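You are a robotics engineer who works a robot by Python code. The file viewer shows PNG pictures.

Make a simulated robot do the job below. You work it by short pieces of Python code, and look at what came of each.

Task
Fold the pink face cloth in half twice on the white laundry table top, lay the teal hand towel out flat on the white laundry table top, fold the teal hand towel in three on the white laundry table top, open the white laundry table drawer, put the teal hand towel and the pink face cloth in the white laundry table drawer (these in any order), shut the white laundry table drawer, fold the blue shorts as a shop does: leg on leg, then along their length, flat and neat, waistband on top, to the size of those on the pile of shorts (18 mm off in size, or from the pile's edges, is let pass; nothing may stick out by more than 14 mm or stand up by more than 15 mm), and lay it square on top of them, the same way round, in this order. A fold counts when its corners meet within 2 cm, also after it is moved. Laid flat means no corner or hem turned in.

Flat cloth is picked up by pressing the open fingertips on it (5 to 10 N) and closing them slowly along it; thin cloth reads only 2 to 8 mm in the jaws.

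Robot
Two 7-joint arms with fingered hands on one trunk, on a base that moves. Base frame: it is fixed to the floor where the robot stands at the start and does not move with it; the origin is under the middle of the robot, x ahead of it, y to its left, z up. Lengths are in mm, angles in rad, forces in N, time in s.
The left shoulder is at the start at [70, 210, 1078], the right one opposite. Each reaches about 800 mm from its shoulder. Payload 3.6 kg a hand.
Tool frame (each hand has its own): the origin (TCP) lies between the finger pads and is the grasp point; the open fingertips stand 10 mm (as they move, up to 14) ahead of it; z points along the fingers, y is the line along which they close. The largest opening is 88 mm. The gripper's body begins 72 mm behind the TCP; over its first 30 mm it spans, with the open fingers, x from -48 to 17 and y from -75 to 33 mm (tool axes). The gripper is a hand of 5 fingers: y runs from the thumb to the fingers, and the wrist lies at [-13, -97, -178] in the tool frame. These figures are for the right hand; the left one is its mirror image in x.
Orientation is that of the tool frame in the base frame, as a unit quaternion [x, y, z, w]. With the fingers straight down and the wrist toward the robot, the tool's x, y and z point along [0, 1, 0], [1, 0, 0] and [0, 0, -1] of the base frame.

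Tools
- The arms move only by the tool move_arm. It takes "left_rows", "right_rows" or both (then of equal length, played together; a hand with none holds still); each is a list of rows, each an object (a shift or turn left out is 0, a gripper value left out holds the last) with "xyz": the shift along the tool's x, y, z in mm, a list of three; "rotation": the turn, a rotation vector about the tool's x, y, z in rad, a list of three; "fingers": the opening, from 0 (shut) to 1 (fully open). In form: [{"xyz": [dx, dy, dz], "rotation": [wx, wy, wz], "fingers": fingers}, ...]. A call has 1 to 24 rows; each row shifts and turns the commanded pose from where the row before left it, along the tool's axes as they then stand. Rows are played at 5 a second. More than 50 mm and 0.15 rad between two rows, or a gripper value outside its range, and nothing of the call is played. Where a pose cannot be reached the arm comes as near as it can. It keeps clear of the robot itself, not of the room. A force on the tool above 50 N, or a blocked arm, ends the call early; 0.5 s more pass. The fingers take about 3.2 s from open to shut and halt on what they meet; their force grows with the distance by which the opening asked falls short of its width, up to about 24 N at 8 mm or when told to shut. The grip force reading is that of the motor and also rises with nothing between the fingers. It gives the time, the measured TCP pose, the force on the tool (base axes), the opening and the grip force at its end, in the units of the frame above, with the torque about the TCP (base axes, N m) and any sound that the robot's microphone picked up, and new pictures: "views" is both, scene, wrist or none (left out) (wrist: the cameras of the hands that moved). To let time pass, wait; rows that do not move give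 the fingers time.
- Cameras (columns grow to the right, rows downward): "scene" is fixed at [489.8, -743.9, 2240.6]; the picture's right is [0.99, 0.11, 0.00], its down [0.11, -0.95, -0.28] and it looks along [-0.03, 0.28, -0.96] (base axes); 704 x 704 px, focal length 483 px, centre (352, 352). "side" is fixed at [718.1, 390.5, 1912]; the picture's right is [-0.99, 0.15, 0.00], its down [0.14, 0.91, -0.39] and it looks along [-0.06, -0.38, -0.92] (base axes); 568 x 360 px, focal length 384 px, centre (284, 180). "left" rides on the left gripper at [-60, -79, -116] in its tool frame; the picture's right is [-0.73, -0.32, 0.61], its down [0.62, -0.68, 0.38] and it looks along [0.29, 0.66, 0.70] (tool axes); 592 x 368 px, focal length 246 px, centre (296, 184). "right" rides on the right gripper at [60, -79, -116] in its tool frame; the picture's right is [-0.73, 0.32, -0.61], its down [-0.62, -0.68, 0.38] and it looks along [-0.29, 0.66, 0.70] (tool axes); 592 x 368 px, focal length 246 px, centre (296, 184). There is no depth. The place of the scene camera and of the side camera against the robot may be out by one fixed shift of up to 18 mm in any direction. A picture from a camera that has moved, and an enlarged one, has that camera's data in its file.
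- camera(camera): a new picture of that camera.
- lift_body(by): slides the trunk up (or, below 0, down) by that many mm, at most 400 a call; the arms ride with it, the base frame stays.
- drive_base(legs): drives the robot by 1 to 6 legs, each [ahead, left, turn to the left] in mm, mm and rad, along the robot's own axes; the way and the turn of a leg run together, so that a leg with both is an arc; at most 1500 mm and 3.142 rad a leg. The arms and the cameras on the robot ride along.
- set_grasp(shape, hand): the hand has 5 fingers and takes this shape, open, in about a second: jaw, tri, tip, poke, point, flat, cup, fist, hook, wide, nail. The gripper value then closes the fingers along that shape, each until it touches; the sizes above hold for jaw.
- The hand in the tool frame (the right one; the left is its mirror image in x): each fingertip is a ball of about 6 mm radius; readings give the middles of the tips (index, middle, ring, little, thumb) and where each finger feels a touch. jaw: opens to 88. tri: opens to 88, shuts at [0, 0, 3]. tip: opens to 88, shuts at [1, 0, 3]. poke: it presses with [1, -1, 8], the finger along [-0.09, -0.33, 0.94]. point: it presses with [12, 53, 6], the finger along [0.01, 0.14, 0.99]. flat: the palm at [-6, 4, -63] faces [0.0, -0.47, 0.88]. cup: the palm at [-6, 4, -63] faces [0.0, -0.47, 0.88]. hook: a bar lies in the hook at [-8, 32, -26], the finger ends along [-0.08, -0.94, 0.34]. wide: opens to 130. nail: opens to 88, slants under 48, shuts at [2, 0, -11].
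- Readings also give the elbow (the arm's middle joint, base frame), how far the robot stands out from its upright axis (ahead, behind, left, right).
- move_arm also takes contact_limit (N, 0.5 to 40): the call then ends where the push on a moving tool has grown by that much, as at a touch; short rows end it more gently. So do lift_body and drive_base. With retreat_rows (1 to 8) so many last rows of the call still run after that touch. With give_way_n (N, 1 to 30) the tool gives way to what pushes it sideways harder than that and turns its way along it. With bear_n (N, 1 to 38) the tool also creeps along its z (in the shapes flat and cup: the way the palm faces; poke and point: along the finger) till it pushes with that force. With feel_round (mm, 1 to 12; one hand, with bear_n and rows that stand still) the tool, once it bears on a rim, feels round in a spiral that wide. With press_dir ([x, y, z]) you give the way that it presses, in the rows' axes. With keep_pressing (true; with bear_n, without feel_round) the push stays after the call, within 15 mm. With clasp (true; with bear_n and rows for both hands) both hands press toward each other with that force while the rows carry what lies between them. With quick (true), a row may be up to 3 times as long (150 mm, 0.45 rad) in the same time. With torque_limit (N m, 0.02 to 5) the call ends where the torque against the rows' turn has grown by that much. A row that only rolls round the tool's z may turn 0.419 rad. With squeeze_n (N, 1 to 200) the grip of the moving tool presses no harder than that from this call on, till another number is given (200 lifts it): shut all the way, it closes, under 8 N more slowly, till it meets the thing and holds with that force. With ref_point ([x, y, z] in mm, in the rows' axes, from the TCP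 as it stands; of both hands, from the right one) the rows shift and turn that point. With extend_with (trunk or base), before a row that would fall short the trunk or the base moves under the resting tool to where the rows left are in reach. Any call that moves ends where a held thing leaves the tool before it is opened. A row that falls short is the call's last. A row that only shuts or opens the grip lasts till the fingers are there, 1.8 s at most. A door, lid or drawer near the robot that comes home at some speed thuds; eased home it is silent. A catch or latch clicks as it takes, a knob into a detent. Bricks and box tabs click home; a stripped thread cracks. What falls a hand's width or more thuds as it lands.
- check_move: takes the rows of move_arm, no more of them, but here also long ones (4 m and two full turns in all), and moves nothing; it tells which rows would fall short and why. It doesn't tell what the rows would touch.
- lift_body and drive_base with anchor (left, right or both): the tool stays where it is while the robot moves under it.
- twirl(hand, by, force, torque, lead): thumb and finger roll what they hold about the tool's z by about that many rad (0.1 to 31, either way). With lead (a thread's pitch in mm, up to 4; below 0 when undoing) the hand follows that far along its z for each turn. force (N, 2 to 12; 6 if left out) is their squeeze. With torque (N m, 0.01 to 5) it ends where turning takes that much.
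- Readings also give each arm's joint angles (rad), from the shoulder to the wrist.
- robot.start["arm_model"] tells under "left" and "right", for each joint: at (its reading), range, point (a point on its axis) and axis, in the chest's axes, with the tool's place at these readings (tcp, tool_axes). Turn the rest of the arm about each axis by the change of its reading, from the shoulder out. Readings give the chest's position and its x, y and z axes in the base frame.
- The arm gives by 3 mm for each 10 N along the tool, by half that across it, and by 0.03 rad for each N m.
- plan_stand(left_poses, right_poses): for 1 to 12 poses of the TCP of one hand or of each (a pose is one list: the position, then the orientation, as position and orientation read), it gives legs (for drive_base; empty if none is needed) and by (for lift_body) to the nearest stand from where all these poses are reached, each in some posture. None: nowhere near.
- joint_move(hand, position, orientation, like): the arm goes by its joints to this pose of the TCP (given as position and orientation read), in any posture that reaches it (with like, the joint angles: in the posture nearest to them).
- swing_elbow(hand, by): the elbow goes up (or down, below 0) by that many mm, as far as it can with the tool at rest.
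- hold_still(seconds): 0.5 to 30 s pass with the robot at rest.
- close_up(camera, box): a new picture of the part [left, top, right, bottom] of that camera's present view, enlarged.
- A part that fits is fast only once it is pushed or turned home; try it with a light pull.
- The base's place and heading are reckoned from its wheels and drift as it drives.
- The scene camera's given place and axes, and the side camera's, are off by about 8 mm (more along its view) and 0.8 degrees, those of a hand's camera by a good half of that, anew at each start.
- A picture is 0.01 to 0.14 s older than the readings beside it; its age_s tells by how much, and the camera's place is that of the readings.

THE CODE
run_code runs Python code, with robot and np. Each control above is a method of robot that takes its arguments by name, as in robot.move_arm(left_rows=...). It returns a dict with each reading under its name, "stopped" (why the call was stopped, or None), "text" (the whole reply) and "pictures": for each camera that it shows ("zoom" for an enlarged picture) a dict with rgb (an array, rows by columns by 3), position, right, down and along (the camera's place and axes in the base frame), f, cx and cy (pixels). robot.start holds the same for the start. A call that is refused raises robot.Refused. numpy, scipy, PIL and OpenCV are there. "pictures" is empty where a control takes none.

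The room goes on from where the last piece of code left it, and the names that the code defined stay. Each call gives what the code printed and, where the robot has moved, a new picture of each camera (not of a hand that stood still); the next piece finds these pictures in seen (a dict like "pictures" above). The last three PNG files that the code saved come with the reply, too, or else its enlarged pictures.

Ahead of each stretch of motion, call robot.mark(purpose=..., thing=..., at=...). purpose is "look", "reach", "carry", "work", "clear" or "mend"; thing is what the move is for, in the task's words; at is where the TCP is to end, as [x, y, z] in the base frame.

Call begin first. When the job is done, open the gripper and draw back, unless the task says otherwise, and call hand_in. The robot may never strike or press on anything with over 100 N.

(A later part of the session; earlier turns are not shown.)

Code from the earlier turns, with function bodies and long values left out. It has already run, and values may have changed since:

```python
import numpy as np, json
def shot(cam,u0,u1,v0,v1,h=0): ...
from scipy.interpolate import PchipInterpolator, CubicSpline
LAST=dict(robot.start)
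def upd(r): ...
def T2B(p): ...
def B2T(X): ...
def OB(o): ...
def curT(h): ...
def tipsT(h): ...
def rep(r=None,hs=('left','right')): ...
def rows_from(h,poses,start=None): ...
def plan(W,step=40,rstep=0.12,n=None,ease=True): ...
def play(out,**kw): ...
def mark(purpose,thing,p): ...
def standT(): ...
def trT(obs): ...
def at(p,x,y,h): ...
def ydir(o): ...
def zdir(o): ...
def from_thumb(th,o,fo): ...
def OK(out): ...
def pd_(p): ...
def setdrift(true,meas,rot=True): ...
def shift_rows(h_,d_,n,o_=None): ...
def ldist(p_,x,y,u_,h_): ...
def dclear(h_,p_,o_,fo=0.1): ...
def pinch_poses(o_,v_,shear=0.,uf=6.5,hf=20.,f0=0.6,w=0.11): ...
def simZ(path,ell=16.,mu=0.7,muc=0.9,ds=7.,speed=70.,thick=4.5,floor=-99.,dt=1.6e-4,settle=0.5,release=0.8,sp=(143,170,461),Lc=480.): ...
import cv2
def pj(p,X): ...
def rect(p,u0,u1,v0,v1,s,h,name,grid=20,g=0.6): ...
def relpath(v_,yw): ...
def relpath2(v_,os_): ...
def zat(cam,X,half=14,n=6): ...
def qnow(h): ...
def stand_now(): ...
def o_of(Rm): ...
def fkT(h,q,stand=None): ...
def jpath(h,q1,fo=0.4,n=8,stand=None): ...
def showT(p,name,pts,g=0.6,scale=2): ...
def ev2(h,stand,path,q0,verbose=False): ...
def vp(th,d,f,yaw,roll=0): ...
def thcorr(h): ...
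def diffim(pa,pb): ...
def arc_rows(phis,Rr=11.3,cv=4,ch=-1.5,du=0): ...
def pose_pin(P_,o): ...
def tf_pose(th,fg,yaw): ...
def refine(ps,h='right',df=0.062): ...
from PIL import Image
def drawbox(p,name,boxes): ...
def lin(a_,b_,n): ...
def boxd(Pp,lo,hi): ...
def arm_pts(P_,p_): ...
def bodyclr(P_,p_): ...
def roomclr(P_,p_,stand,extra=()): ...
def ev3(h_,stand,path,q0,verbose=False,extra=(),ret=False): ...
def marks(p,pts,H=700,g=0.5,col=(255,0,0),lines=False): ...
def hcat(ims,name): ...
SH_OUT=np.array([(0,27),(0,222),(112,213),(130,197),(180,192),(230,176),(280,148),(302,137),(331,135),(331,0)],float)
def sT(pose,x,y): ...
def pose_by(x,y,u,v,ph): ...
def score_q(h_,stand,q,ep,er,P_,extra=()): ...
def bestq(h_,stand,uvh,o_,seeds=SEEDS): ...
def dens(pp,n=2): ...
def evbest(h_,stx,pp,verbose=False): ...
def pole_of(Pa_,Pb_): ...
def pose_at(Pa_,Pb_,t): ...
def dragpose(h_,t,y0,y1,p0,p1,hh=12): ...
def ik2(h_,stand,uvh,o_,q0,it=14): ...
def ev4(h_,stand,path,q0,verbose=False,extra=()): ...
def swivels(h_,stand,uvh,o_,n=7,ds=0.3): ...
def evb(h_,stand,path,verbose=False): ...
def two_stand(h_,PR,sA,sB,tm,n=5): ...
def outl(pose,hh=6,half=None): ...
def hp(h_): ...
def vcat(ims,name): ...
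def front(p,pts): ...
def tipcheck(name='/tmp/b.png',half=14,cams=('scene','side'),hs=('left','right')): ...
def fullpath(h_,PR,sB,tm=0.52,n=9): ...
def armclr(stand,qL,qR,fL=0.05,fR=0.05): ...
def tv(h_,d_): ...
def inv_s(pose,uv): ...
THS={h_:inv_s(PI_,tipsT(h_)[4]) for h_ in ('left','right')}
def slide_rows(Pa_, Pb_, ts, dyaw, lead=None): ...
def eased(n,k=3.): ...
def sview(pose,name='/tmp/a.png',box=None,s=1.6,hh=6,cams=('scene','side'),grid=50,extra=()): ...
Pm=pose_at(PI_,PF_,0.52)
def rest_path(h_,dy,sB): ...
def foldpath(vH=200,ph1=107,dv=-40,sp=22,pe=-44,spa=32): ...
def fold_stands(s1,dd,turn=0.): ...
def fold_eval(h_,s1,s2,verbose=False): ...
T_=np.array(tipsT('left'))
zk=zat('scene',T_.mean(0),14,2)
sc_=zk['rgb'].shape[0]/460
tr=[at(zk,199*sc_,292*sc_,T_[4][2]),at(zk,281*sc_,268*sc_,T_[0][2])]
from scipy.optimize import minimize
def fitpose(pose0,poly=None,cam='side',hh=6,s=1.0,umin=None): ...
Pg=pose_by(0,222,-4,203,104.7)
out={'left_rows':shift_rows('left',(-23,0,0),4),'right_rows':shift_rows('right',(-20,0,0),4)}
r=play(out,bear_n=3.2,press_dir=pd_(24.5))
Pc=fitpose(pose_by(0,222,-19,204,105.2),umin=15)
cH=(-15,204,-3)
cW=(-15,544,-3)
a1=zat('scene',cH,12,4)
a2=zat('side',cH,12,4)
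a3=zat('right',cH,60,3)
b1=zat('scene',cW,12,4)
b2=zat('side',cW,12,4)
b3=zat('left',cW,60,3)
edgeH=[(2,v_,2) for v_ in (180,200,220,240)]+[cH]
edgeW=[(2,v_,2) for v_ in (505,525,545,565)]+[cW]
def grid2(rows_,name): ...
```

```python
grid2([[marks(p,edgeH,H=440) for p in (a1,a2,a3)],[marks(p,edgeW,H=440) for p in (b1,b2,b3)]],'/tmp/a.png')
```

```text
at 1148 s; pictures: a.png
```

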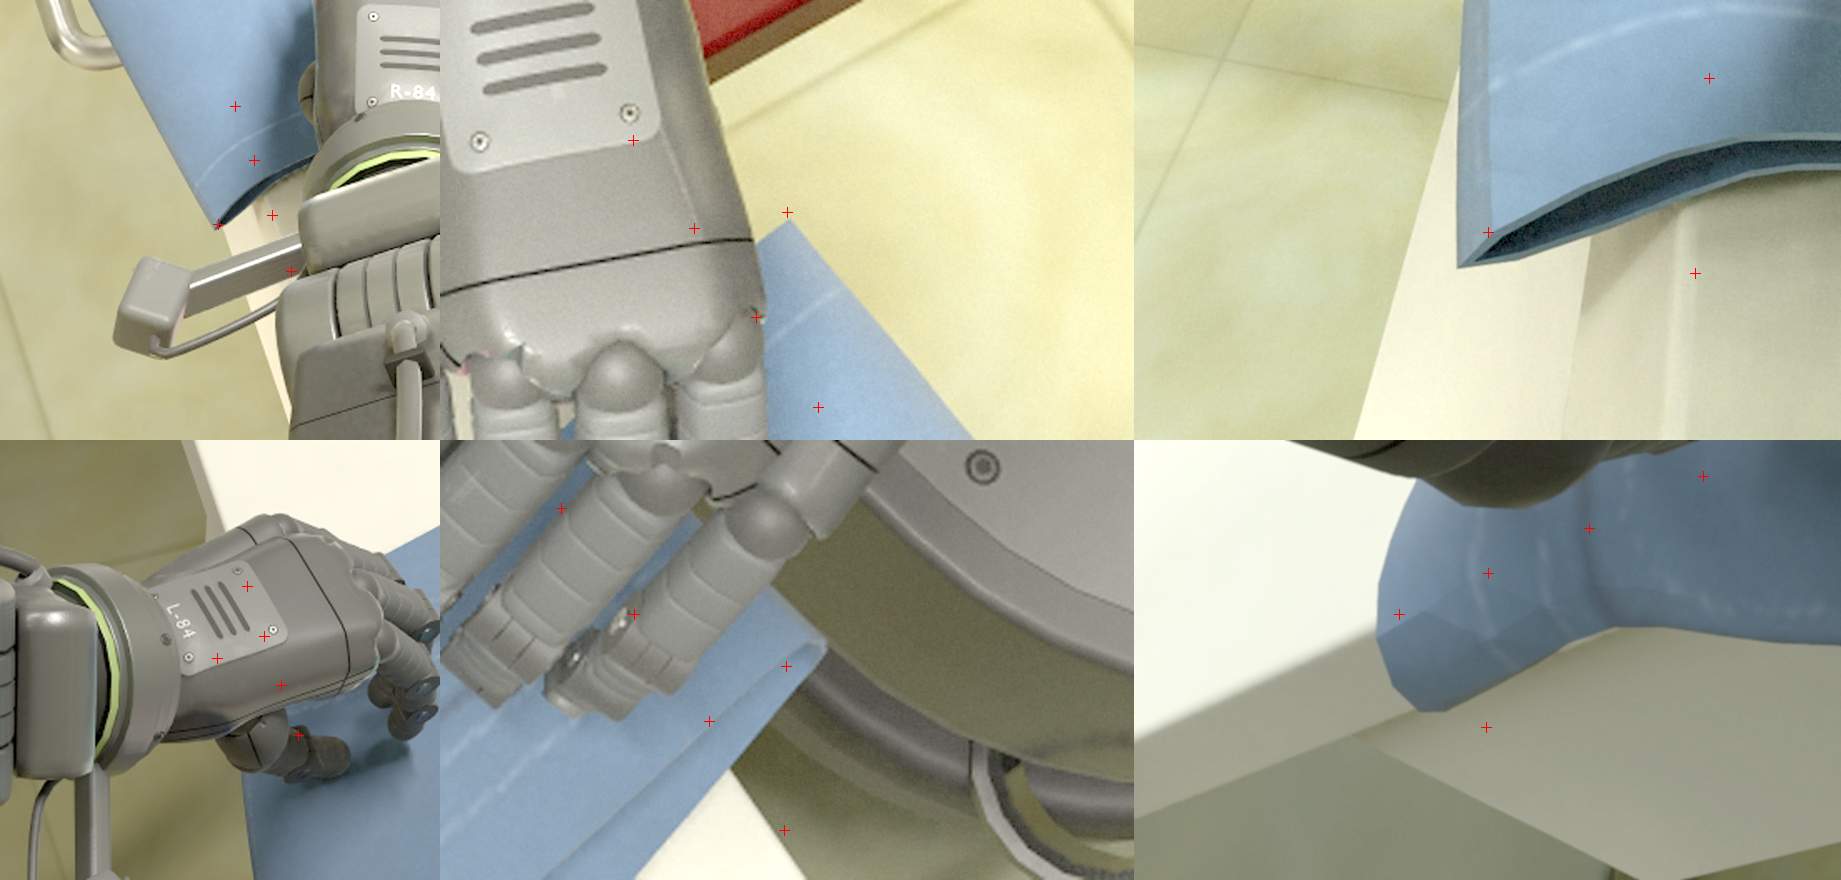

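```python
def px(p,x,y,H=440): s_=p['rgb'].shape[0]/H; return (p,x*s_,y*s_)
print(trT([px(a1,215,230),px(a2,350,219),px(a3,324,267)]),trT([px(a1,215,230),px(a2,350,219)]))
print(trT([px(b2,386,203),px(b3,291,270)]))
print('table edge seen by side',at(*px(b2,292,325),2),at(*px(b2,368,438),2),'by right',at(*px(a3,548,205),2),at(*px(a3,532,430),2),'left',at(*px(b3,0,288),2),at(*px(b3,240,188),2))
for ps_ in pinch_poses((0,55,0),215): print(np.round(B2T(ps_[0]),1),round(ps_[2],2),np.round(B2T(ps_[0])-(6.5+44*ps_[2])*ydir((0,55,0))+2.5*zdir((0,55,0)),1))
```

```text
(array([-15.7, 203.5,  -7.4]), [0.4, 0.3, 0.7]) (array([-15.8, 203.8,  -7. ]), [0.0, 0.0])
(array([-18.2, 544.1,   6.7]), [1.7, 1.7])
table edge seen by side [  3.  552.4   2. ] [  3.3 573.    2. ] by right [  0.1 206.1   2. ] [  0.3 187.7   2. ] left [  3.4 643.2   2. ] [  1.6 571.    2. ]
[-48.  215.   18.2] 0.6 [-64.9 215.  -10.2]
[-35.  215.   18.2] 0.6 [-51.9 215.  -10.2]
[-23.  215.   18.2] 0.6 [-39.9 215.  -10.2]
[-14.5 215.   18.2] 0.6 [-31.4 215.  -10.2]
[-13.  215.   15.7] 0.54 [-28.3 215.  -10.5]
[-11.5 215.   13.3] 0.48 [-25.3 215.  -10.8]
[-10.  215.   10.9] 0.42 [-22.3 215.  -11. ]
[ -8.5 215.    8.4] 0.36 [-19.3 215.  -11.3]
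[ -7. 215.   6.] 0.3 [-16.2 215.  -11.6]
[ -5.5 215.    8.2] 0.24 [-13.2 215.   -7.3]
[ -3.9 215.   10.3] 0.18 [-10.2 215.   -2.9]
[ -2.4 215.   12.5] 0.12 [ -7.1 215.    1.4]
[ -2.2 215.   12.8] 0.06 [ -5.4 215.    3.9]
[ -2.2 215.   12.8] 0.0 [ -3.9 215.    6.1]
[ -2.2 215.   12.8] 0.0 [ -3.9 215.    6.1]
[ -2.2 215.   12.8] 0.0 [ -3.9 215.    6.1]
at 1148 s; pictures: none, as the robot has not moved
```

```python
st=stand_now(); SZ1=1282; s1=(st[0],st[1],st[2],SZ1); dz=SZ1-st[3]
OP={'left':(15,55,-20),'right':(15,55,20)}
def foldpath(dv=-40,ph1=107,sp=20,pe=-44,spa=28):
    wc=sT(Pc,331,0); P1_=pose_by(331,0,-20,wc[1]+dv,ph1); yw=ph1-90; res={}
    for h_,(x,y),arc,sg in (('left',(318,121),[(-100,75,28,sp),(-65,102,5,spa),(45,102,-20,spa),(95,58,pe+6,sp+4),(121,24,pe,sp)],-1),('right',(13,207),[(-140,145,22,sp),(-70,195,0,spa),(40,195,-18,spa),(140,100,pe+6,sp+4),(207,24,pe,sp)],1)):
        pp=[((*sT(Pc,x,y),8),OP[h_])]
        for d_,hh,pt,s_ in arc: pp.append(((*sT(P1_,x,-d_),hh),(yw,pt,sg*s_)))
        res[h_]=pp
    return res,Pc,P1_
fp,Pa,Pb=foldpath(); s2=fold_stands(s1,(135,40))
def pre_path(h_):
    p0_,o0_=curT(h_); X=np.array(fp[h_][0][0])
    return dens([(tuple(p0_+[0,0,dz]),tuple(o0_)),(tuple(X+[-52,-14,45]),OP[h_]),(tuple(X+[-48,-13,0]),OP[h_]),fp[h_][0]],5)
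def fold_path(h_,s1,s2):
    pp=fp[h_]; A_=dens(pp[:3],3); M_=lin(pp[2],pp[3],3); B_=dens(pp[3:],3)[1:]
    return [s1]*len(A_)+[tuple(np.array(s1)*(1-t)+np.array(s2)*t) for t in (1/3,2/3,1)]+[s2]*len(B_),A_+M_+B_
for h_ in ('left','right'):
    pre=pre_path(h_); sl,pp=fold_path(h_,s1,s2)
    s_,qs=ev4(h_,[s1]*len(pre)+sl,pre+pp,LAST[h_+'_joint angles']); print(h_,s_)
    for i in list(range(0,len(pre),2))+list(range(len(pre),len(qs),3)): print('   ',np.round((pre+pp)[i][0]),qs[i].round(2))
    s_,qs=evb(h_,sl,pp); print('best',s_,qs[0].round(2))
```

```text
left 0.1912586718451892
    [ 20. 490. 148.] [ 0.03  0.26 -0.74  2.07 -0.55 -1.15  0.85]
    [-10. 503. 110.] [-0.2   0.36 -0.68  1.99 -0.94 -0.71  1.28]
    [-40. 515.  72.] [-0.32  0.39 -0.63  1.77 -1.84 -0.55  2.23]
    [-54. 522.  44.] [-0.23  0.47 -0.79  1.56 -2.09 -0.78  2.6 ]
    [-53. 523.  26.] [-0.19  0.45 -0.82  1.47 -2.13 -0.82  2.66]
    [-51. 523.   8.] [-0.15  0.42 -0.84  1.36 -2.16 -0.87  2.72]
    [-32. 528.   8.] [-0.11  0.41 -0.84  1.33 -2.15 -0.84  2.74]
    [-13. 533.   8.] [-0.06  0.39 -0.84  1.29 -2.14 -0.82  2.75]
    [ -3. 536.   8.] [-0.03  0.39 -0.85  1.27 -2.13 -0.82  2.76]
    [-112.  498.   75.] [-0.56  0.4  -0.53  2.1  -0.98 -0.48  1.45]
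    [-78. 508. 102.] [-0.18  0.68 -0.65  2.23 -0.03 -0.87  1.24]
    [ 27. 540. 102.] [ 0.02  0.73 -0.69  2.23  0.48 -1.19  1.25]
    [ 75. 555.  58.] [ 0.46  0.69 -0.97  1.78  0.94 -1.22  1.18]
    [100. 563.  24.] [ 0.64  0.59 -1.16  1.48  1.11 -1.19  1.05]
best 0.2655821001659051 [ 0.3   0.52 -1.45  1.27 -1.62 -1.14  2.64]
right -13.854450852041168
    [ 43. 251. 149.] [ 1.35  1.2  -2.13  1.92  0.6   0.21  0.49]
    [  2. 232. 110.] [ 0.45  1.26 -1.45  1.94  1.25  0.47 -0.25]
    [-39. 214.  72.] [ 0.18  1.11 -1.46  1.79  1.33  1.01 -0.38]
    [-59. 205.  44.] [-0.02  0.95 -1.33  1.61  1.25  1.21 -0.35]
    [-57. 206.  26.] [-0.06  0.89 -1.27  1.51  1.19  1.19 -0.3 ]
    [-56. 206.   8.] [-0.07  0.83 -1.23  1.41  1.14  1.18 -0.24]
    [-37. 211.   8.] [-0.04  0.82 -1.22  1.4   1.14  1.15 -0.23]
    [-17. 216.   8.] [ 0.    0.8  -1.21  1.37  1.15  1.11 -0.21]
    [ -8. 219.   8.] [ 0.02  0.79 -1.21  1.36  1.15  1.09 -0.2 ]
    [-61. 195. 145.] [-0.11  1.46 -1.03  2.36  2.17  0.68 -0.85]
    [  6. 215. 195.] [ 0.91  1.49 -1.45  2.44  2.86  0.59 -1.73]
    [111. 247. 195.] [ 1.41  1.66 -1.42  2.51  2.86  1.41 -1.95]
    [207. 276. 100.] [ 1.16  1.29 -1.35  2.51  2.86  1.32 -1.68]
    [271. 296.  24.] [ 0.86  0.89 -1.08  2.1   2.86  1.41 -2.04]
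best 0.1295688105031636 [-0.37 -0.08  0.37  1.36 -0.9   0.95  0.96]
at 1148 s; pictures: none, as the robot has not moved
```

```python
XR=(-55,203,70); OR_=(15,50,20)
for like in ([0.2,1.0,-1.3,1.8,-1.4,-1.0,2.2],[-0.2,0.9,-0.9,1.8,-1.5,-0.9,2.2],[0.4,1.0,-1.6,1.8,-1.3,-1.2,2.3]):
    q_,ep,er,P_=ik2('right',s1,XR,OR_,like,it=40)
    X=np.array(fp['right'][0][0]); pre=dens([(XR,OR_),(tuple(X+[-48,-13,0]),OP['right']),fp['right'][0]],3); sl,pp=fold_path('right',s1,s2)
    s_,qs=ev4('right',[s1]*len(pre)+sl,pre+pp,q_); print(q_.round(2),round(ep,1),round(s_,2),qs[len(pre)].round(2),qs[-1].round(2))
qR,ep,er,P_=ik2('right',s1,XR,OR_,[0.1,1.0,-1.2,1.8,-1.4,-1.0,2.2],it=40)
ev4('right',[s1]*len(pre)+sl,pre+pp,qR,True)
jpath('right',qR,0.16,n=8,stand=s1)
```

```text
[ 0.06  1.07 -1.41  1.8  -1.75 -1.14  2.7 ] 0.0 0.1 [ 0.17  0.82 -1.44  1.36 -1.85 -1.19  2.9 ] [ 0.97  0.4  -1.34  0.63  1.55 -1.19  0.25]
[-0.24  1.02 -1.02  1.8  -1.89 -0.98  2.75] 0.0 0.1 [ 0.16  0.82 -1.43  1.36 -1.85 -1.19  2.9 ] [ 0.97  0.4  -1.33  0.63  1.55 -1.19  0.25]
[ 0.15  1.08 -1.53  1.8  -1.71 -1.19  2.69] 0.0 0.1 [ 0.17  0.82 -1.44  1.36 -1.85 -1.19  2.9 ] [ 0.97  0.4  -1.34  0.63  1.55 -1.19  0.25]
r [-55 203  70] [15 50 20] s 0.29 err 0 body 168 room 159 [-0.02  1.07 -1.32  1.8  -1.78 -1.1   2.71] el [  72. -466. -173.]
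r [-55. 204.  49.] [15. 52. 20.] s 0.24 err 0 body 161 room 149 [-0.01  1.   -1.33  1.68 -1.83 -1.14  2.76] el [  73. -453. -191.]
r [-56. 205.  29.] [15. 53. 20.] s 0.19 err 0 body 153 room 142 [ 0.    0.92 -1.34  1.55 -1.88 -1.19  2.82] el [  74. -439. -208.]
r [-56. 206.   8.] [15. 55. 20.] s 0.12 err 0 body 144 room 138 [-0.    0.84 -1.34  1.41 -1.94 -1.23  2.88] el [  74. -421. -225.]
r [-40. 210.   8.] [15. 55. 20.] s 0.11 err 0 body 143 room 122 [ 0.04  0.83 -1.34  1.4  -1.92 -1.21  2.89] el [  83. -419. -226.]
r [-24. 215.   8.] [15. 55. 20.] s 0.11 err 0 body 141 room 106 [ 0.09  0.83 -1.37  1.38 -1.9  -1.19  2.9 ] el [  94. -417. -227.]
r [ -8. 219.   8.] [15. 55. 20.] s 0.10 err 0 body 140 room 90 [ 0.15  0.82 -1.41  1.36 -1.86 -1.18  2.9 ] el [ 107. -414. -228.]
r [ -8. 219.   8.] [15 55 20] s 0.10 err 0 body 140 room 90 [ 0.16  0.82 -1.44  1.36 -1.85 -1.19  2.9 ] el [ 110. -415. -227.]
r [-25. 211.  54.] [16. 44. 20.] s 0.29 err 0 body 167 room 129 [ 0.14  1.06 -1.41  1.78 -1.64 -0.99  2.71] el [  97. -464. -172.]
r [-43. 203.  99.] [16. 33. 20.] s 0.41 err 0 body 185 room 181 [ 0.14  1.27 -1.37  2.1  -1.35 -0.83  2.52] el [  90. -496. -115.]
r [-61. 195. 145.] [17. 22. 20.] s 0.15 err 0 body 173 room 236 [ 0.19  1.48 -1.34  2.36 -0.98 -0.71  2.32] el [  85. -514.  -55.]
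r [-39. 201. 162.] [17. 15. 23.] s 0.13 err 0 body 175 room 243 [ 0.31  1.51 -1.27  2.38 -0.56 -0.54  2.12] el [  90. -515.  -42.]
r [-16. 208. 178.] [17.  7. 25.] s 0.15 err 0 body 190 room 254 [ 0.47  1.5  -1.23  2.36  0.06 -0.44  1.71] el [  98. -515.  -39.]
r [  6. 215. 195.] [17.  0. 28.] s 0.22 err 0 body 194 room 269 [ 0.65  1.46 -1.23  2.3   0.7  -0.48  1.27] el [ 112. -513.  -43.]
r [ 41. 226. 195.] [17. -6. 28.] s 0.22 err 0 body 194 room 273 [ 0.7   1.46 -1.24  2.3   0.91 -0.56  1.15] el [ 115. -513.  -41.]
r [ 76. 236. 195.] [ 17. -12.  28.] s 0.22 err 0 body 194 room 278 [ 0.74  1.45 -1.24  2.29  1.07 -0.66  1.07] el [ 118. -512.  -42.]
r [111. 247. 195.] [ 17. -18.  28.] s 0.23 err 0 body 193 room 282 [ 0.76  1.43 -1.23  2.28  1.2  -0.75  1.01] el [ 122. -511.  -43.]
r [143. 257. 163.] [ 17. -25.  27.] s 0.45 err 0 body 183 room 254 [ 0.8   1.25 -1.23  2.06  1.3  -0.9   0.92] el [ 163. -493.  -79.]
r [175. 267. 132.] [ 17. -31.  25.] s 0.40 err 0 body 169 room 224 [ 0.84  1.07 -1.25  1.81  1.38 -1.02  0.81] el [ 203. -466. -108.]
r [207. 276. 100.] [ 17. -38.  24.] s 0.29 err 0 body 152 room 192 [ 0.89  0.88 -1.28  1.5   1.46 -1.13  0.68] el [ 242. -429. -130.]
r [228. 283.  75.] [ 17. -40.  23.] s 0.26 err 0 body 140 room 167 [ 0.9   0.75 -1.29  1.29  1.47 -1.15  0.58] el [ 264. -400. -143.]
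r [250. 289.  49.] [ 17. -42.  21.] s 0.24 err 0 body 125 room 141 [ 0.93  0.6  -1.31  1.03  1.5  -1.17  0.45] el [ 288. -362. -153.]
r [271. 296.  24.] [ 17. -44.  20.] s 0.22 err 0 body 104 room 116 [ 0.97  0.4  -1.33  0.63  1.55 -1.19  0.25] el [ 314. -303. -160.]
0.0 [ 38. 248. 151.] [-290.   25.   -0.] {'front': 296, 'right': 194, 'left': 382, 'floor': 235, 'table': 132} el [-131.  -96.  459.] wr [ -6.  90. 270.]
0.12 [ 17. 230.  98.] [-293.   15.    2.] {'front': 260, 'right': 139, 'left': 374, 'floor': 183, 'table': 81} el [-133.  -93.  439.] wr [-23.  94. 243.]
0.25 [  6. 211.  56.] [-299.    9.   -0.] {'front': 226, 'right': 95, 'left': 370, 'floor': 142, 'table': 41} el [-139.  -91.  418.] wr [-42.  97. 217.]
0.38 [  2. 196.  27.] [54.  7. -3.] {'front': 195, 'right': 63, 'left': 374, 'floor': 113, 'table': 13} el [-149.  -90.  398.] wr [-64.  99. 192.]
0.5 [  2. 186.  10.] [47. 10. -7.] {'front': 167, 'right': 44, 'left': 382, 'floor': 96, 'table': -1} el [-163.  -90.  379.] wr [-90. 100. 169.]
0.62 [  1. 183.   7.] [39. 17. -7.] {'front': 144, 'right': 40, 'left': 390, 'floor': 91, 'table': -3} el [-180.  -90.  362.] wr [-118.   99.  148.]
0.75 [ -6. 187.  17.] [33. 28. -4.] {'front': 125, 'right': 49, 'left': 399, 'floor': 99, 'table': 10} el [-201.  -91.  348.] wr [-149.   96.  129.]
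0.88 [-23. 194.  39.] [25. 40.  4.] {'front': 111, 'right': 71, 'left': 399, 'floor': 118, 'table': 34} el [-224.  -93.  336.] wr [-182.   91.  113.]
1.0 [-55. 203.  70.] [15. 50. 20.] {'front': 89, 'right': 96, 'left': 400, 'floor': 148, 'table': 74} el [-250.  -95.  329.] wr [-217.   84.  100.]
at 1148 s; pictures: none, as the robot has not moved
```

```python
p0_,o0_=curT('right'); X=np.array(fp['right'][0][0])
for mids in ([((20,235,135),(38,18,0)),((-30,212,95),(18,28,10))],[((15,235,135),(35,24,0)),((-35,212,90),(12,35,10))],[((15,235,135),(40,12,0)),((-30,212,100),(20,20,10))],[((10,240,130),(30,22,0)),((-40,215,85),(10,40,8))]):
    pre=dens([(tuple(p0_+[0,0,dz]),tuple(o0_))]+mids+[(tuple(X+[-52,-14,38]),(15,52,18)),(tuple(X+[-48,-13,0]),OP['right'])],5)
    s_,qs=ev4('right',s1,pre,LAST['right_joint angles']); qs=np.array(qs); print(round(s_,2),'q5',qs[::2,4].round(1),'q6',qs[::2,5].round(2),qs[-1].round(2))
```

```text
0.28 q5 [ 0.6  0.6  0.3  0.1 -0.2 -0.3 -0.5 -0.5 -0.5 -0.5 -0.4] q6 [ 0.21 -0.16 -0.45 -0.54 -0.45 -0.3   0.1   0.49  0.71  0.79  0.87] [-0.55  0.13  0.1   1.41 -0.44  0.87  0.7 ]
0.28 q5 [ 0.6  0.7  0.3  0.1 -0.  -0.1 -0.1 -0.1 -0.1 -0.1 -0.1] q6 [ 0.21 -0.15 -0.41 -0.46 -0.3  -0.1   0.2   0.48  0.66  0.74  0.82] [-0.55  0.28 -0.08  1.41 -0.14  0.82  0.5 ]
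0.08 q5 [ 0.6  0.6  0.3  0.1 -0.2 -0.5 -1.1 -1.1 -0.9 -0.9 -0.9] q6 [ 0.21 -0.18 -0.5  -0.62 -0.59 -0.57 -0.11  0.66  0.89  0.96  1.02] [-0.49 -0.1   0.4   1.41 -0.87  1.02  0.94]
0.25 q5 [ 0.6  0.6  0.2 -0.1 -0.3 -0.4 -0.4 -0.4 -0.3 -0.3 -0.3] q6 [ 0.21 -0.21 -0.52 -0.53 -0.27  0.05  0.29  0.53  0.68  0.76  0.85] [-0.55  0.19  0.03  1.41 -0.33  0.85  0.62]
at 1148 s; pictures: none, as the robot has not moved
```

```python
def fold_path(h_,s1,s2,n=6):
    pp=fp[h_]; A_=dens(pp[:3],n); M_=lin(pp[2],pp[3],3); B_=dens(pp[3:],3)[1:]
    return [s1]*len(A_)+[tuple(np.array(s1)*(1-t)+np.array(s2)*t) for t in (1/3,2/3,1)]+[s2]*len(B_),A_+M_+B_
sl,pp=fold_path('right',s1,s2)
for q0 in ([-0.55,0.28,-0.08,1.41,-0.14,0.82,0.5],[-0.55,0.13,0.1,1.41,-0.44,0.87,0.7]):
    s_,qs=ev4('right',sl,pp,q0); qs=np.array(qs); print(round(s_,2),'q5',qs[::2,4].round(1),'q6',qs[::2,5].round(2),qs[-1].round(2))
MID=((-45,218,125),(30,20,5))
pre=dens([(tuple(p0_+[0,0,dz]),tuple(o0_)),MID],8); s_,qs=ev4('right',s1,pre,LAST['right_joint angles']); print(s_,qs[-1].round(2))
qR,ep,er,P_=ik2('right',s1,(-62,203,35),(15,53,20),[0.0,0.9,-1.3,1.6,-1.8,-1.1,2.7],it=40); print(qR.round(2))
for t in np.linspace(0,1,9):
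    p_,Rm,P_=fkT('right',qs[-1]+(qR-qs[-1])*t,s1); o_=o_of(Rm); print(p_.round(),o_.round(),dclear('right',p_,o_,0.6)['table'])
```

```text
0.13 q5 [-0.1 -0.1 -0.1  0.1  0.3  0.5  0.9  1.1  1.2  1.3  1.4] q6 [ 0.76  0.36  0.01 -0.3  -0.45 -0.54 -0.64 -0.83 -1.17 -1.25 -1.21] [ 0.95  0.39 -1.27  0.63  1.5  -1.21  0.25]
0.13 q5 [-0.5 -0.5 -0.5 -0.3 -0.   0.3  0.8  1.1  1.2  1.3  1.4] q6 [ 0.8   0.4   0.01 -0.31 -0.43 -0.47 -0.57 -0.77 -1.13 -1.25 -1.21] [ 0.95  0.39 -1.28  0.63  1.5  -1.21  0.25]
0.17176516000888808 [-0.65  0.81 -0.15  2.34  0.12 -0.51  0.55]
[-0.03  0.95 -1.33  1.6  -1.88 -1.18  2.8 ]
[-45. 218. 125.] [30. 20.  5.] 123
[-45. 207.  82.] [24. 15.  4.] 79
[-43. 193.  49.] [18. 14.  1.] 45
[-38. 180.  26.] [13. 16. -2.] 24
[-32. 171.  14.] [10. 22. -3.] 14
[-26. 169.  12.] [ 9. 30. -2.] 16
[-26. 175.  17.] [ 9. 39.  2.] 25
[-37. 188.  26.] [12. 47. 10.] 38
[-62. 203.  35.] [15. 53. 20.] 56
at 1148 s; pictures: none, as the robot has not moved
```

```python
mark('reach','blue shorts',(-30,212,8))
r=upd(robot.lift_body(by=SZ1-LAST['chest position'][2])); rep(r)
TA={'right':np.array([-50,207.5,-21.]),'left':np.array([-46,525.5,-13.])}
XA={h_:from_thumb(TA[h_],OP[h_],0.6) for h_ in TA}; print(XA)
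W_={'right':[((12,235,130),(35,24,0),0.6),((-35,212,88),(13,35,10),0.6),(XA['right']+[-8,-2,32],(15,51,18),0.6),(XA['right'],OP['right'],0.6)],
    'left':[((2,497,122),(12,30,-5),0.6),((-26,513,85),(14,40,-12),0.6),(XA['left']+[-8,-2,30],(15,52,-18),0.6),(XA['left'],OP['left'],0.6)]}
out=plan(W_,step=28,rstep=0.11)
if OK(out):
    r=play(out); rep(r); print(tipsT('left').round(1),tipsT('right').round(1))
```

```text
left T [ 20.8 490.3 147.5] o [11.1 24.1  0.2] F [-0.9, 1.8, 0.6] w 15.3 g 0.1 q [ 0.02  0.26 -0.74  2.08 -0.56 -1.16  0.85]
right T [ 43.4 251.1 146.6] o [70.  25.2  0.2] F [0.2, -1.1, -0.4] w 12.6 g 0.1 q [ 1.34  1.22 -2.13  1.94  0.61  0.21  0.47]
t 1150.4 chest z 1282.0
{'right': array([-33.75 , 211.854,   7.384]), 'left': array([-29.75 , 529.854,  15.384])}
17 rows: every row is in reach
left fingertips at the last pose, as now bent (base frame): [[446.0, 169.0, 805.0], [441.0, 181.0, 802.0], [434.0, 194.0, 801.0], [422.0, 204.0, 806.0], [431.0, 163.0, 783.0]]
right fingertips at the last pose, as now bent (base frame): [[559.0, -117.0, 797.0], [571.0, -126.0, 795.0], [580.0, -135.0, 794.0], [587.0, -150.0, 799.0], [550.0, -130.0, 775.0]]
left T [-30.  530.9  15.7] o [ 15.3  54.6 -20.4] F [0.3, 1.3, 0.6] w 51.6 g 0.1 q [-0.12  0.44 -0.85  1.39 -2.1  -0.83  2.69]
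right T [-34.1 213.1   7.5] o [14.7 54.9 20.3] F [1.0, -0.7, -1.0] w 54.6 g 0.1 q [-0.51  0.27 -0.07  1.4  -0.17  0.8   0.53]
t 1155.4 chest z 1281.4
[[ -9.3 530.1  41.2]
 [-10.7 543.2  38.6]
 [-11.1 558.5  38.1]
 [-17.5 571.9  42. ]
 [-47.1 525.8 -12.5]] [[-16.4 224.1  31.7]
 [ -9.7 211.2  30.2]
 [ -4.3 198.5  30.1]
 [ -2.9 183.5  33.9]
 [-50.3 209.8 -21.4]]
at 1155 s; pictures: scene, right, left, side
```

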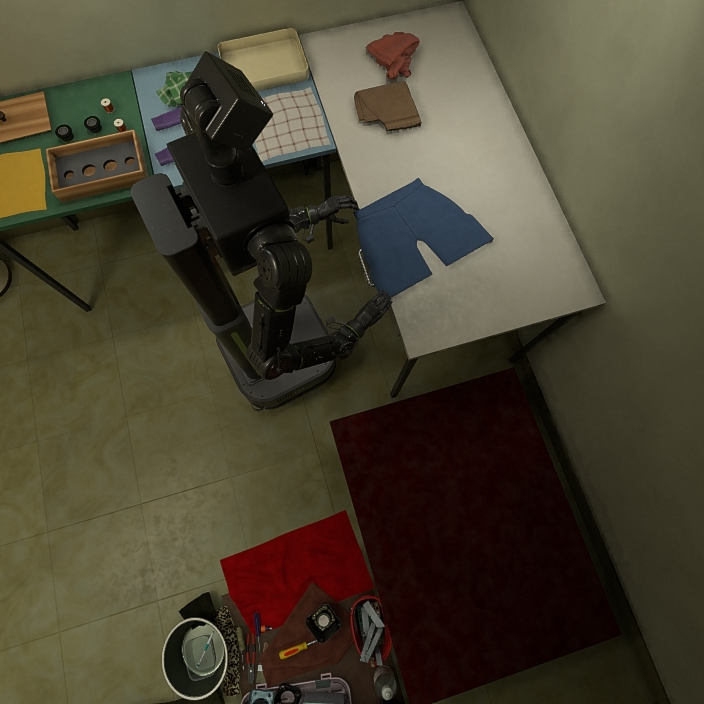

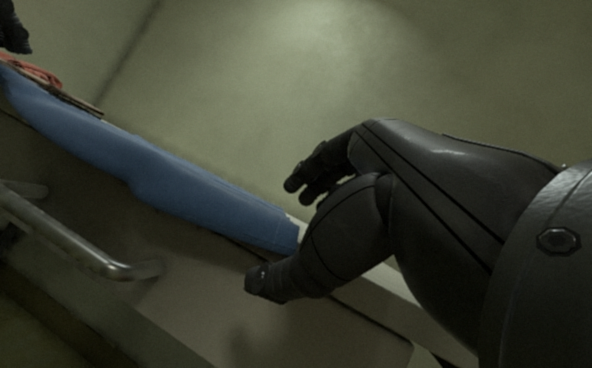

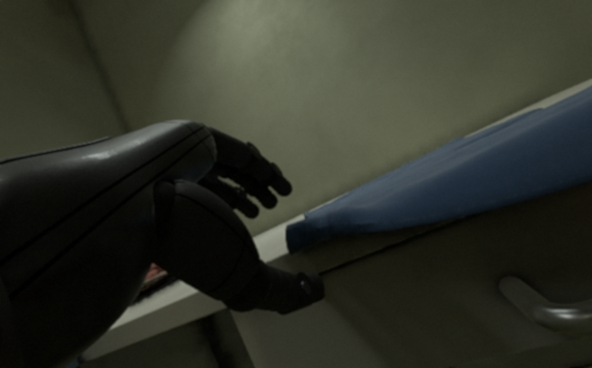

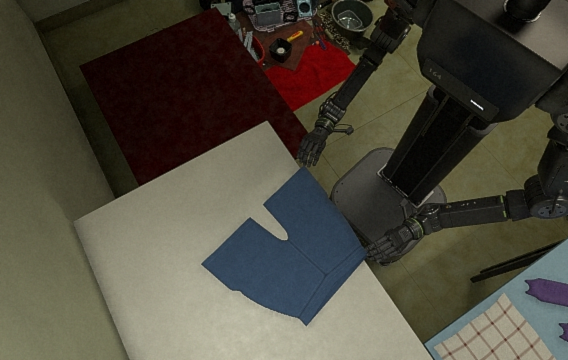

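```python
cH=(-15.7,203.5,-7.2); cW=(-18,544,0)
a1=zat('scene',(-25,208,0),12,4); a2=zat('side',(-25,208,0),12,4); a3=zat('right',(-16,222,-8),55,3)
b1=zat('scene',(-25,536,0),12,4); b2=zat('side',(-25,536,0),12,4); b3=zat('left',(-18,535,0),55,3)
eH=[(1.5,v_,2) for v_ in (180,200,220,240)]+[(1.5,v_,-23) for v_ in (200,220,240)]+[cH,(-17.5,220,-9),(-19.5,240,-11)]+list(tipsT('right')[[0,4]]); eW=[(2,v_,2) for v_ in (505,525,545,565,585)]+[(2,v_,-23) for v_ in (525,545,565)]+[cW]+list(tipsT('left')[[0,4]])
grid2([[marks(p,eH,H=440) for p in (a1,a2,a3)],[marks(p,eW,H=440) for p in (b1,b2,b3)]],'/tmp/a.png')
```

```text
at 1155 s; pictures: a.png
```

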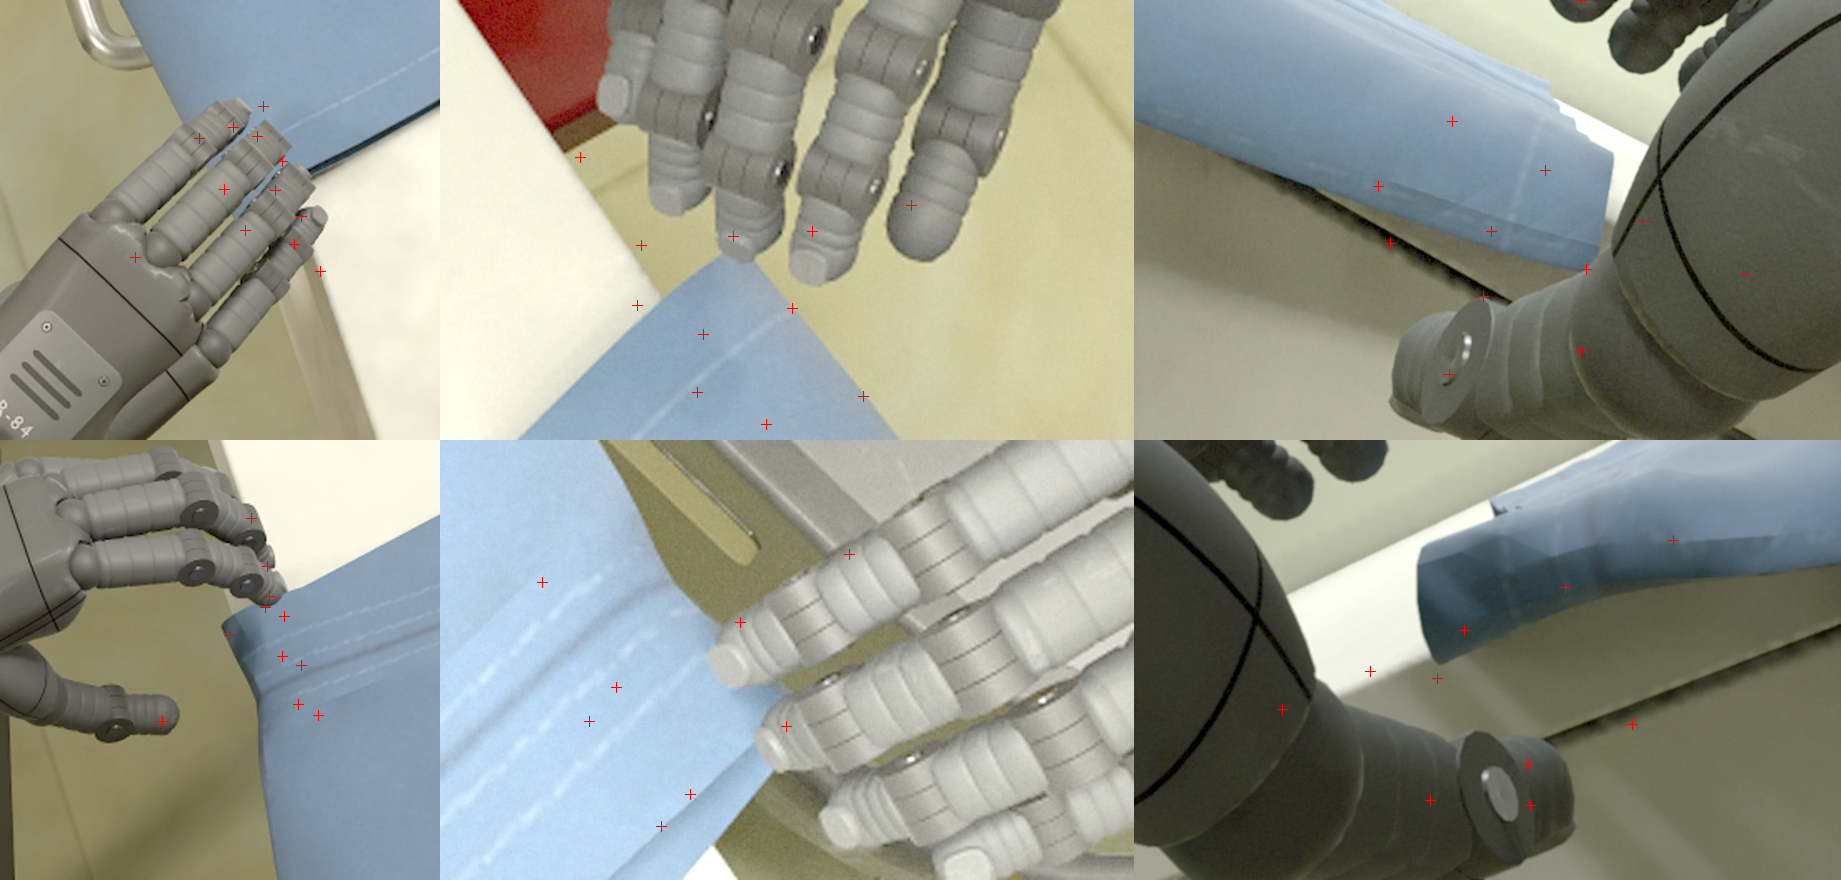

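```python
TL_=tipsT('left')[4]; TR_=tipsT('right')[4]
setdrift([TL_[:2]+[1.5,3],TR_[:2]+[0.5,4]],[TL_,TR_],rot=False)
def pinch_rows(h_,o_,pts,w=0.04):
    # pts: (thumb centre, opening)
    return rows_from(h_,[(T2B(from_thumb(np.array(p_,float),o_,max(f_,w))),OB(o_),float(f_)) for p_,f_ in pts])
fs=[0.6,0.58,0.53,0.47,0.41,0.35,0.29,0.23,0.17,0.11,0.05,0,0,0,0,0]
thR=[(-38,214,-21.5),(-25,216.5,-21.5),(-15,218.5,-20),(-12,219,-14),(-11.5,219,-8),(-11.5,219,-3),(-12,219,1)]; thR+=[thR[-1]]*(len(fs)-len(thR))
thL=[(-35,530,-13),(-22,532.5,-13),(-12,534.5,-13),(-8.5,535,-10),(-8,535,-6),(-7.5,535,-2),(-7,535,1)]; thL+=[thL[-1]]*(len(fs)-len(thL))
out={'right_rows':pinch_rows('right',OP['right'],list(zip(thR,fs))),'left_rows':pinch_rows('left',OP['left'],list(zip(thL,fs)))}
if OK(out):
    mark('reach','blue shorts',(-7,220,8))
    r=play(out,squeeze_n=5.5); rep(r); print(tipsT('left').round(1),tipsT('right').round(1))
def pinchview(name='/tmp/a.png',hs=('right','left'),half=12,hh=55):
    rows_=[]
    for h_ in hs:
        X=curT(h_)[0]; rows_.append([marks(p,[X],H=440) for p in (zat('scene',X,half,3),zat('side',X,half,3),zat(h_,X,hh,3))])
    ims=[[i.crop((0,0,min(i.width,720),440)) for i in r_] for r_ in rows_]; grid2(ims,name)
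pinchview()
```

```text
drift {'t': array([ 0.785, -1.781,  0.   ]), 'a': 0.0}
16 rows: every row is in reach
left fingertips at the last pose, as now bent (base frame): [[477.0, 186.0, 815.0], [472.0, 199.0, 812.0], [465.0, 211.0, 812.0], [453.0, 222.0, 816.0], [445.0, 168.0, 761.0]]
right fingertips at the last pose, as now bent (base frame): [[588.0, -98.0, 815.0], [599.0, -106.0, 813.0], [610.0, -116.0, 813.0], [616.0, -131.0, 816.0], [563.0, -124.0, 761.0]]
left T [ -4.1 536.3   8.9] o [ 15.   55.3 -20. ] F [1.8, 2.2, 1.0] w 5.1 g 5.1 q [-0.04  0.4  -0.87  1.29 -2.11 -0.84  2.73]
right T [ -8.7 219.8  10.5] o [15.4 55.3 19.9] F [0.7, -0.1, -1.4] w 6.0 g 5.3 q [-0.45  0.28 -0.08  1.38 -0.17  0.78  0.55]
t 1159.2 chest z 1281.4
[[  1.2 531.9  12.7]
 [  2.1 545.3  11.7]
 [ -3.2 560.3   4.2]
 [ -9.6 573.3   9.5]
 [ -8.2 535.1   0.7]] [[ -4.3 226.5  17.5]
 [  2.8 215.   13.7]
 [  6.4 201.8   9.2]
 [  6.2 185.5  13.1]
 [-11.1 220.6   5.8]]
at 1159 s; pictures: scene, right, left, side, a.png
```

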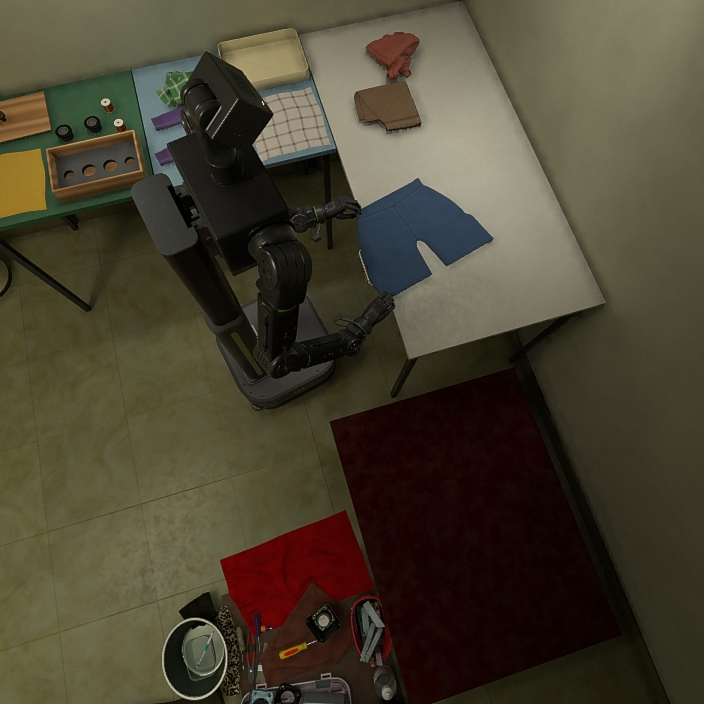

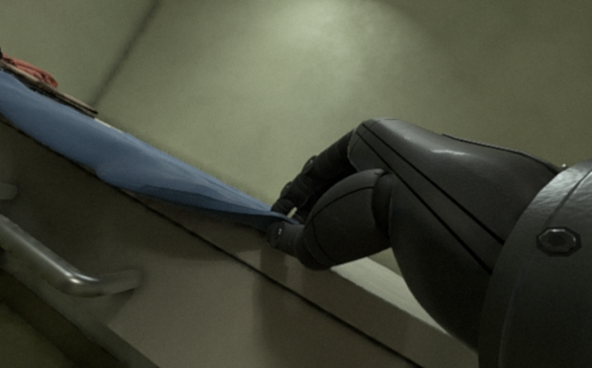

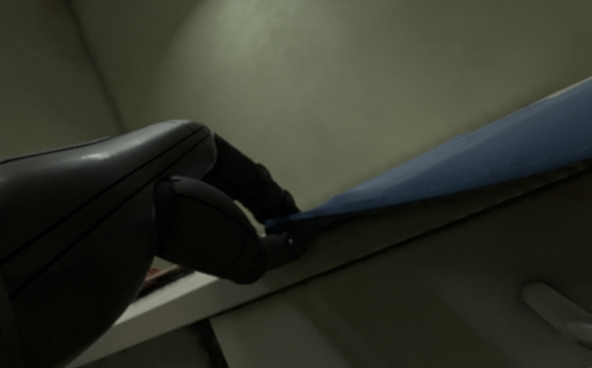

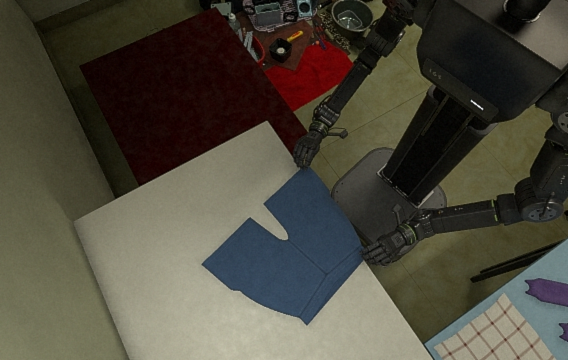

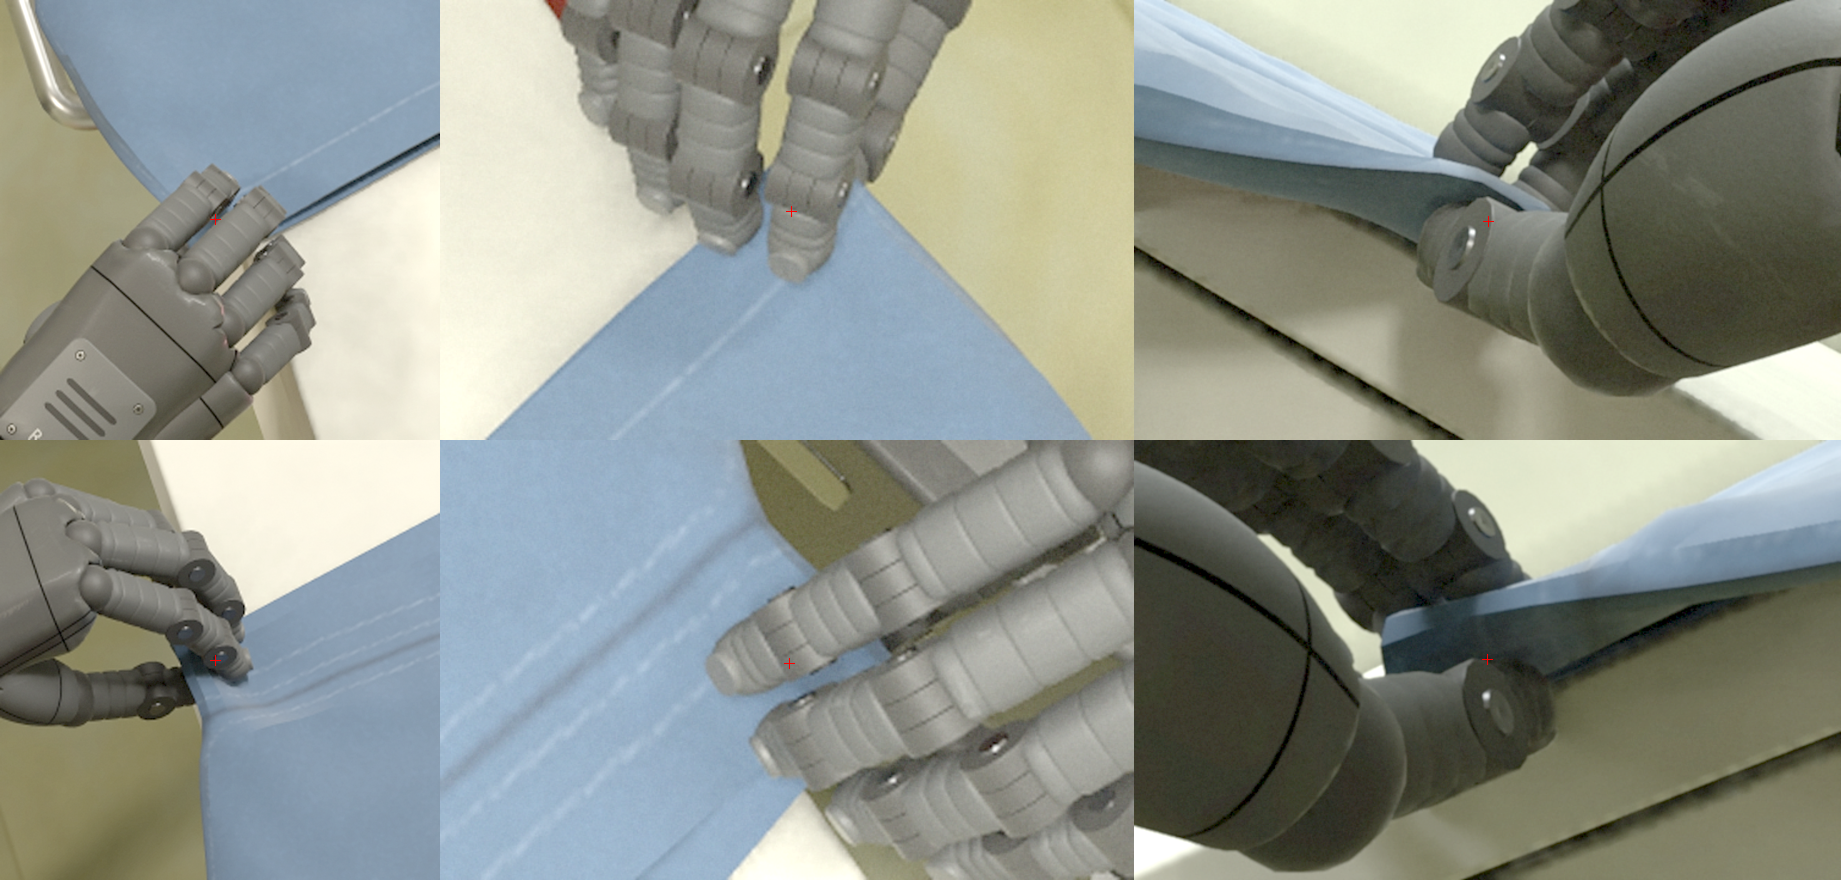

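```python
GP={h_:inv_s(Pc,curT(h_)[0]) for h_ in ('left','right')}; D0=np.linalg.norm(curT('left')[0]-curT('right')[0]); print(GP,D0)
def two_rows(WL,WR,n,dmax=None,k=2.5,verbose=False):
    # WL, WR: waypoints (uvh,o) after the present pose; common chord-length timing; hand spacing capped at dmax
    D={}
    for h_,W in (('left',WL),('right',WR)):
        p0_,o0_=curT(h_); o0_=np.array(o0_); o1=np.array(W[0][1],float); o0_[0]+=360*np.round((o1[0]-o0_[0])/360)
        D[h_]=(np.array([p0_]+[np.array(w_[0],float) for w_ in W]),np.array([o0_]+[np.array(w_[1],float) for w_ in W]))
    seg=np.max([np.maximum(np.linalg.norm(np.diff(P_,axis=0),axis=1),np.linalg.norm(np.diff(O_,axis=0),axis=1)*4) for P_,O_ in D.values()],axis=0); s_=np.r_[0,np.cumsum(np.maximum(seg,1e-3))]
    ss=eased(n,k)*s_[-1]; Pp={h_:PchipInterpolator(s_,D[h_][0])(ss) for h_ in D}; Oo={h_:PchipInterpolator(s_,D[h_][1])(ss) for h_ in D}
    if dmax:
        d_=Pp['left']-Pp['right']; L_=np.linalg.norm(d_,axis=1); ex=np.maximum(0,L_-dmax)[:,None]*d_/L_[:,None]/2; Pp['left']-=ex; Pp['right']+=ex
    global PATHS; PATHS={h_:[(Pp[h_][i],tuple(Oo[h_][i])) for i in range(n)] for h_ in D}
    out={h_+'_rows':rows_from(h_,[(T2B(p_),OB(o_),None) for p_,o_ in PATHS[h_]]) for h_ in D}
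    print('max step',[round(max(np.linalg.norm(r_['xyz']) for r_ in v_),1) for v_ in out.values()],'max turn',[round(max(np.linalg.norm(r_['rotation']) for r_ in v_),3) for v_ in out.values()],'spacing',np.linalg.norm(Pp['left']-Pp['right'],axis=1)[[0,n//2,-1]].round(1))
    return out
def predict(verbose=False,extra=()):
    st_=stand_now(); res={}
    for h_ in PATHS:
        s_,qs=ev4(h_,st_,PATHS[h_],LAST[h_+'_joint angles'],verbose,extra); res[h_]=qs; print(h_,'score %.2f'%s_,qs[-1].round(2))
    if len(res)==2: print('arm clearance',min(armclr(st_,a_,b_) for a_,b_ in zip(res['left'],res['right'])))
    return res
wc=sT(Pc,331,0); P1=pose_by(331,0,-22,wc[1]-40,106.5); print(np.round(P1,1))
def fw(h_,d_,hh,pt,sp,P=None):
    P=P or P1; return ((*sT(P,GP[h_][0],-d_),hh),(P[2]-90,pt,sp*(1 if h_=='right' else -1)))
xl=-inv_s(P1,curT('left')[0])[1]; xr=-inv_s(P1,curT('right')[0])[1]; print(xl,xr)
WL=[fw('left',xl-30,22,49,20),fw('left',-50,50,38,20),fw('left',-84,74,28,20)]
WR=[fw('right',xr-22,42,45,20),fw('right',-108,100,32,20),fw('right',-122,146,22,20)]
out=two_rows(WL,WR,12,dmax=D0-1.5); qq=predict()
if OK(out):
    mark('work','blue shorts',WR[-1][0])
    r=play(out); rep(r)
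    Pn=fitpose(P1,poly=[(129,0),(110,-17)]+[(x,-y) for x,y in SH_OUT],umin=70); print('waist centre',sT(Pn,331,0).round(1),'hem centre',sT(Pn,0,0).round(1))
    sview(Pn,box=(-160,340,150,640))
```

```text
{'left': array([318.627, 121.955]), 'right': array([ 13.965, 207.708])} 316.5039652200268
[ 72.  222.2 106.5]
16.220213016175496 -78.07076479030066
max step [np.float64(12.3), np.float64(14.8)] max turn [np.float64(0.052), np.float64(0.062)] spacing [315.  314.3 315. ]
left score 0.29 [-0.48  0.46 -0.59  2.08 -0.96 -0.54  1.49]
right score 0.16 [-0.83  0.86  0.01  2.35  0.06 -0.33  0.93]
arm clearance 245
12 rows: every row is in reach
left fingertips at the last pose, as now bent (base frame): [[391.0, 111.0, 856.0], [385.0, 123.0, 852.0], [373.0, 133.0, 848.0], [363.0, 143.0, 853.0], [378.0, 107.0, 849.0]]
right fingertips at the last pose, as now bent (base frame): [[550.0, -137.0, 928.0], [559.0, -147.0, 923.0], [565.0, -159.0, 919.0], [575.0, -172.0, 925.0], [542.0, -149.0, 923.0]]
left T [-99.2 502.9  74.7] o [ 16.1  27.9 -19.9] F [0.5, 2.1, 0.1] w 4.8 g 5.4 q [-0.52  0.42 -0.56  2.09 -0.94 -0.5   1.44]
right T [-49.6 201.4 145.5] o [16.3 21.9 19.8] F [0.3, 0.2, -0.9] w 6.0 g 5.4 q [-0.86  0.84  0.03  2.37  0.06 -0.32  0.91]
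t 1162.2 chest z 1281.6
fit [ 91.9 232.8 109.6] cost 0.16 117
waist centre [-19.2 544.6] hem centre [ 91.9 232.8]
at 1162 s; pictures: scene, right, left, side, a.png
```

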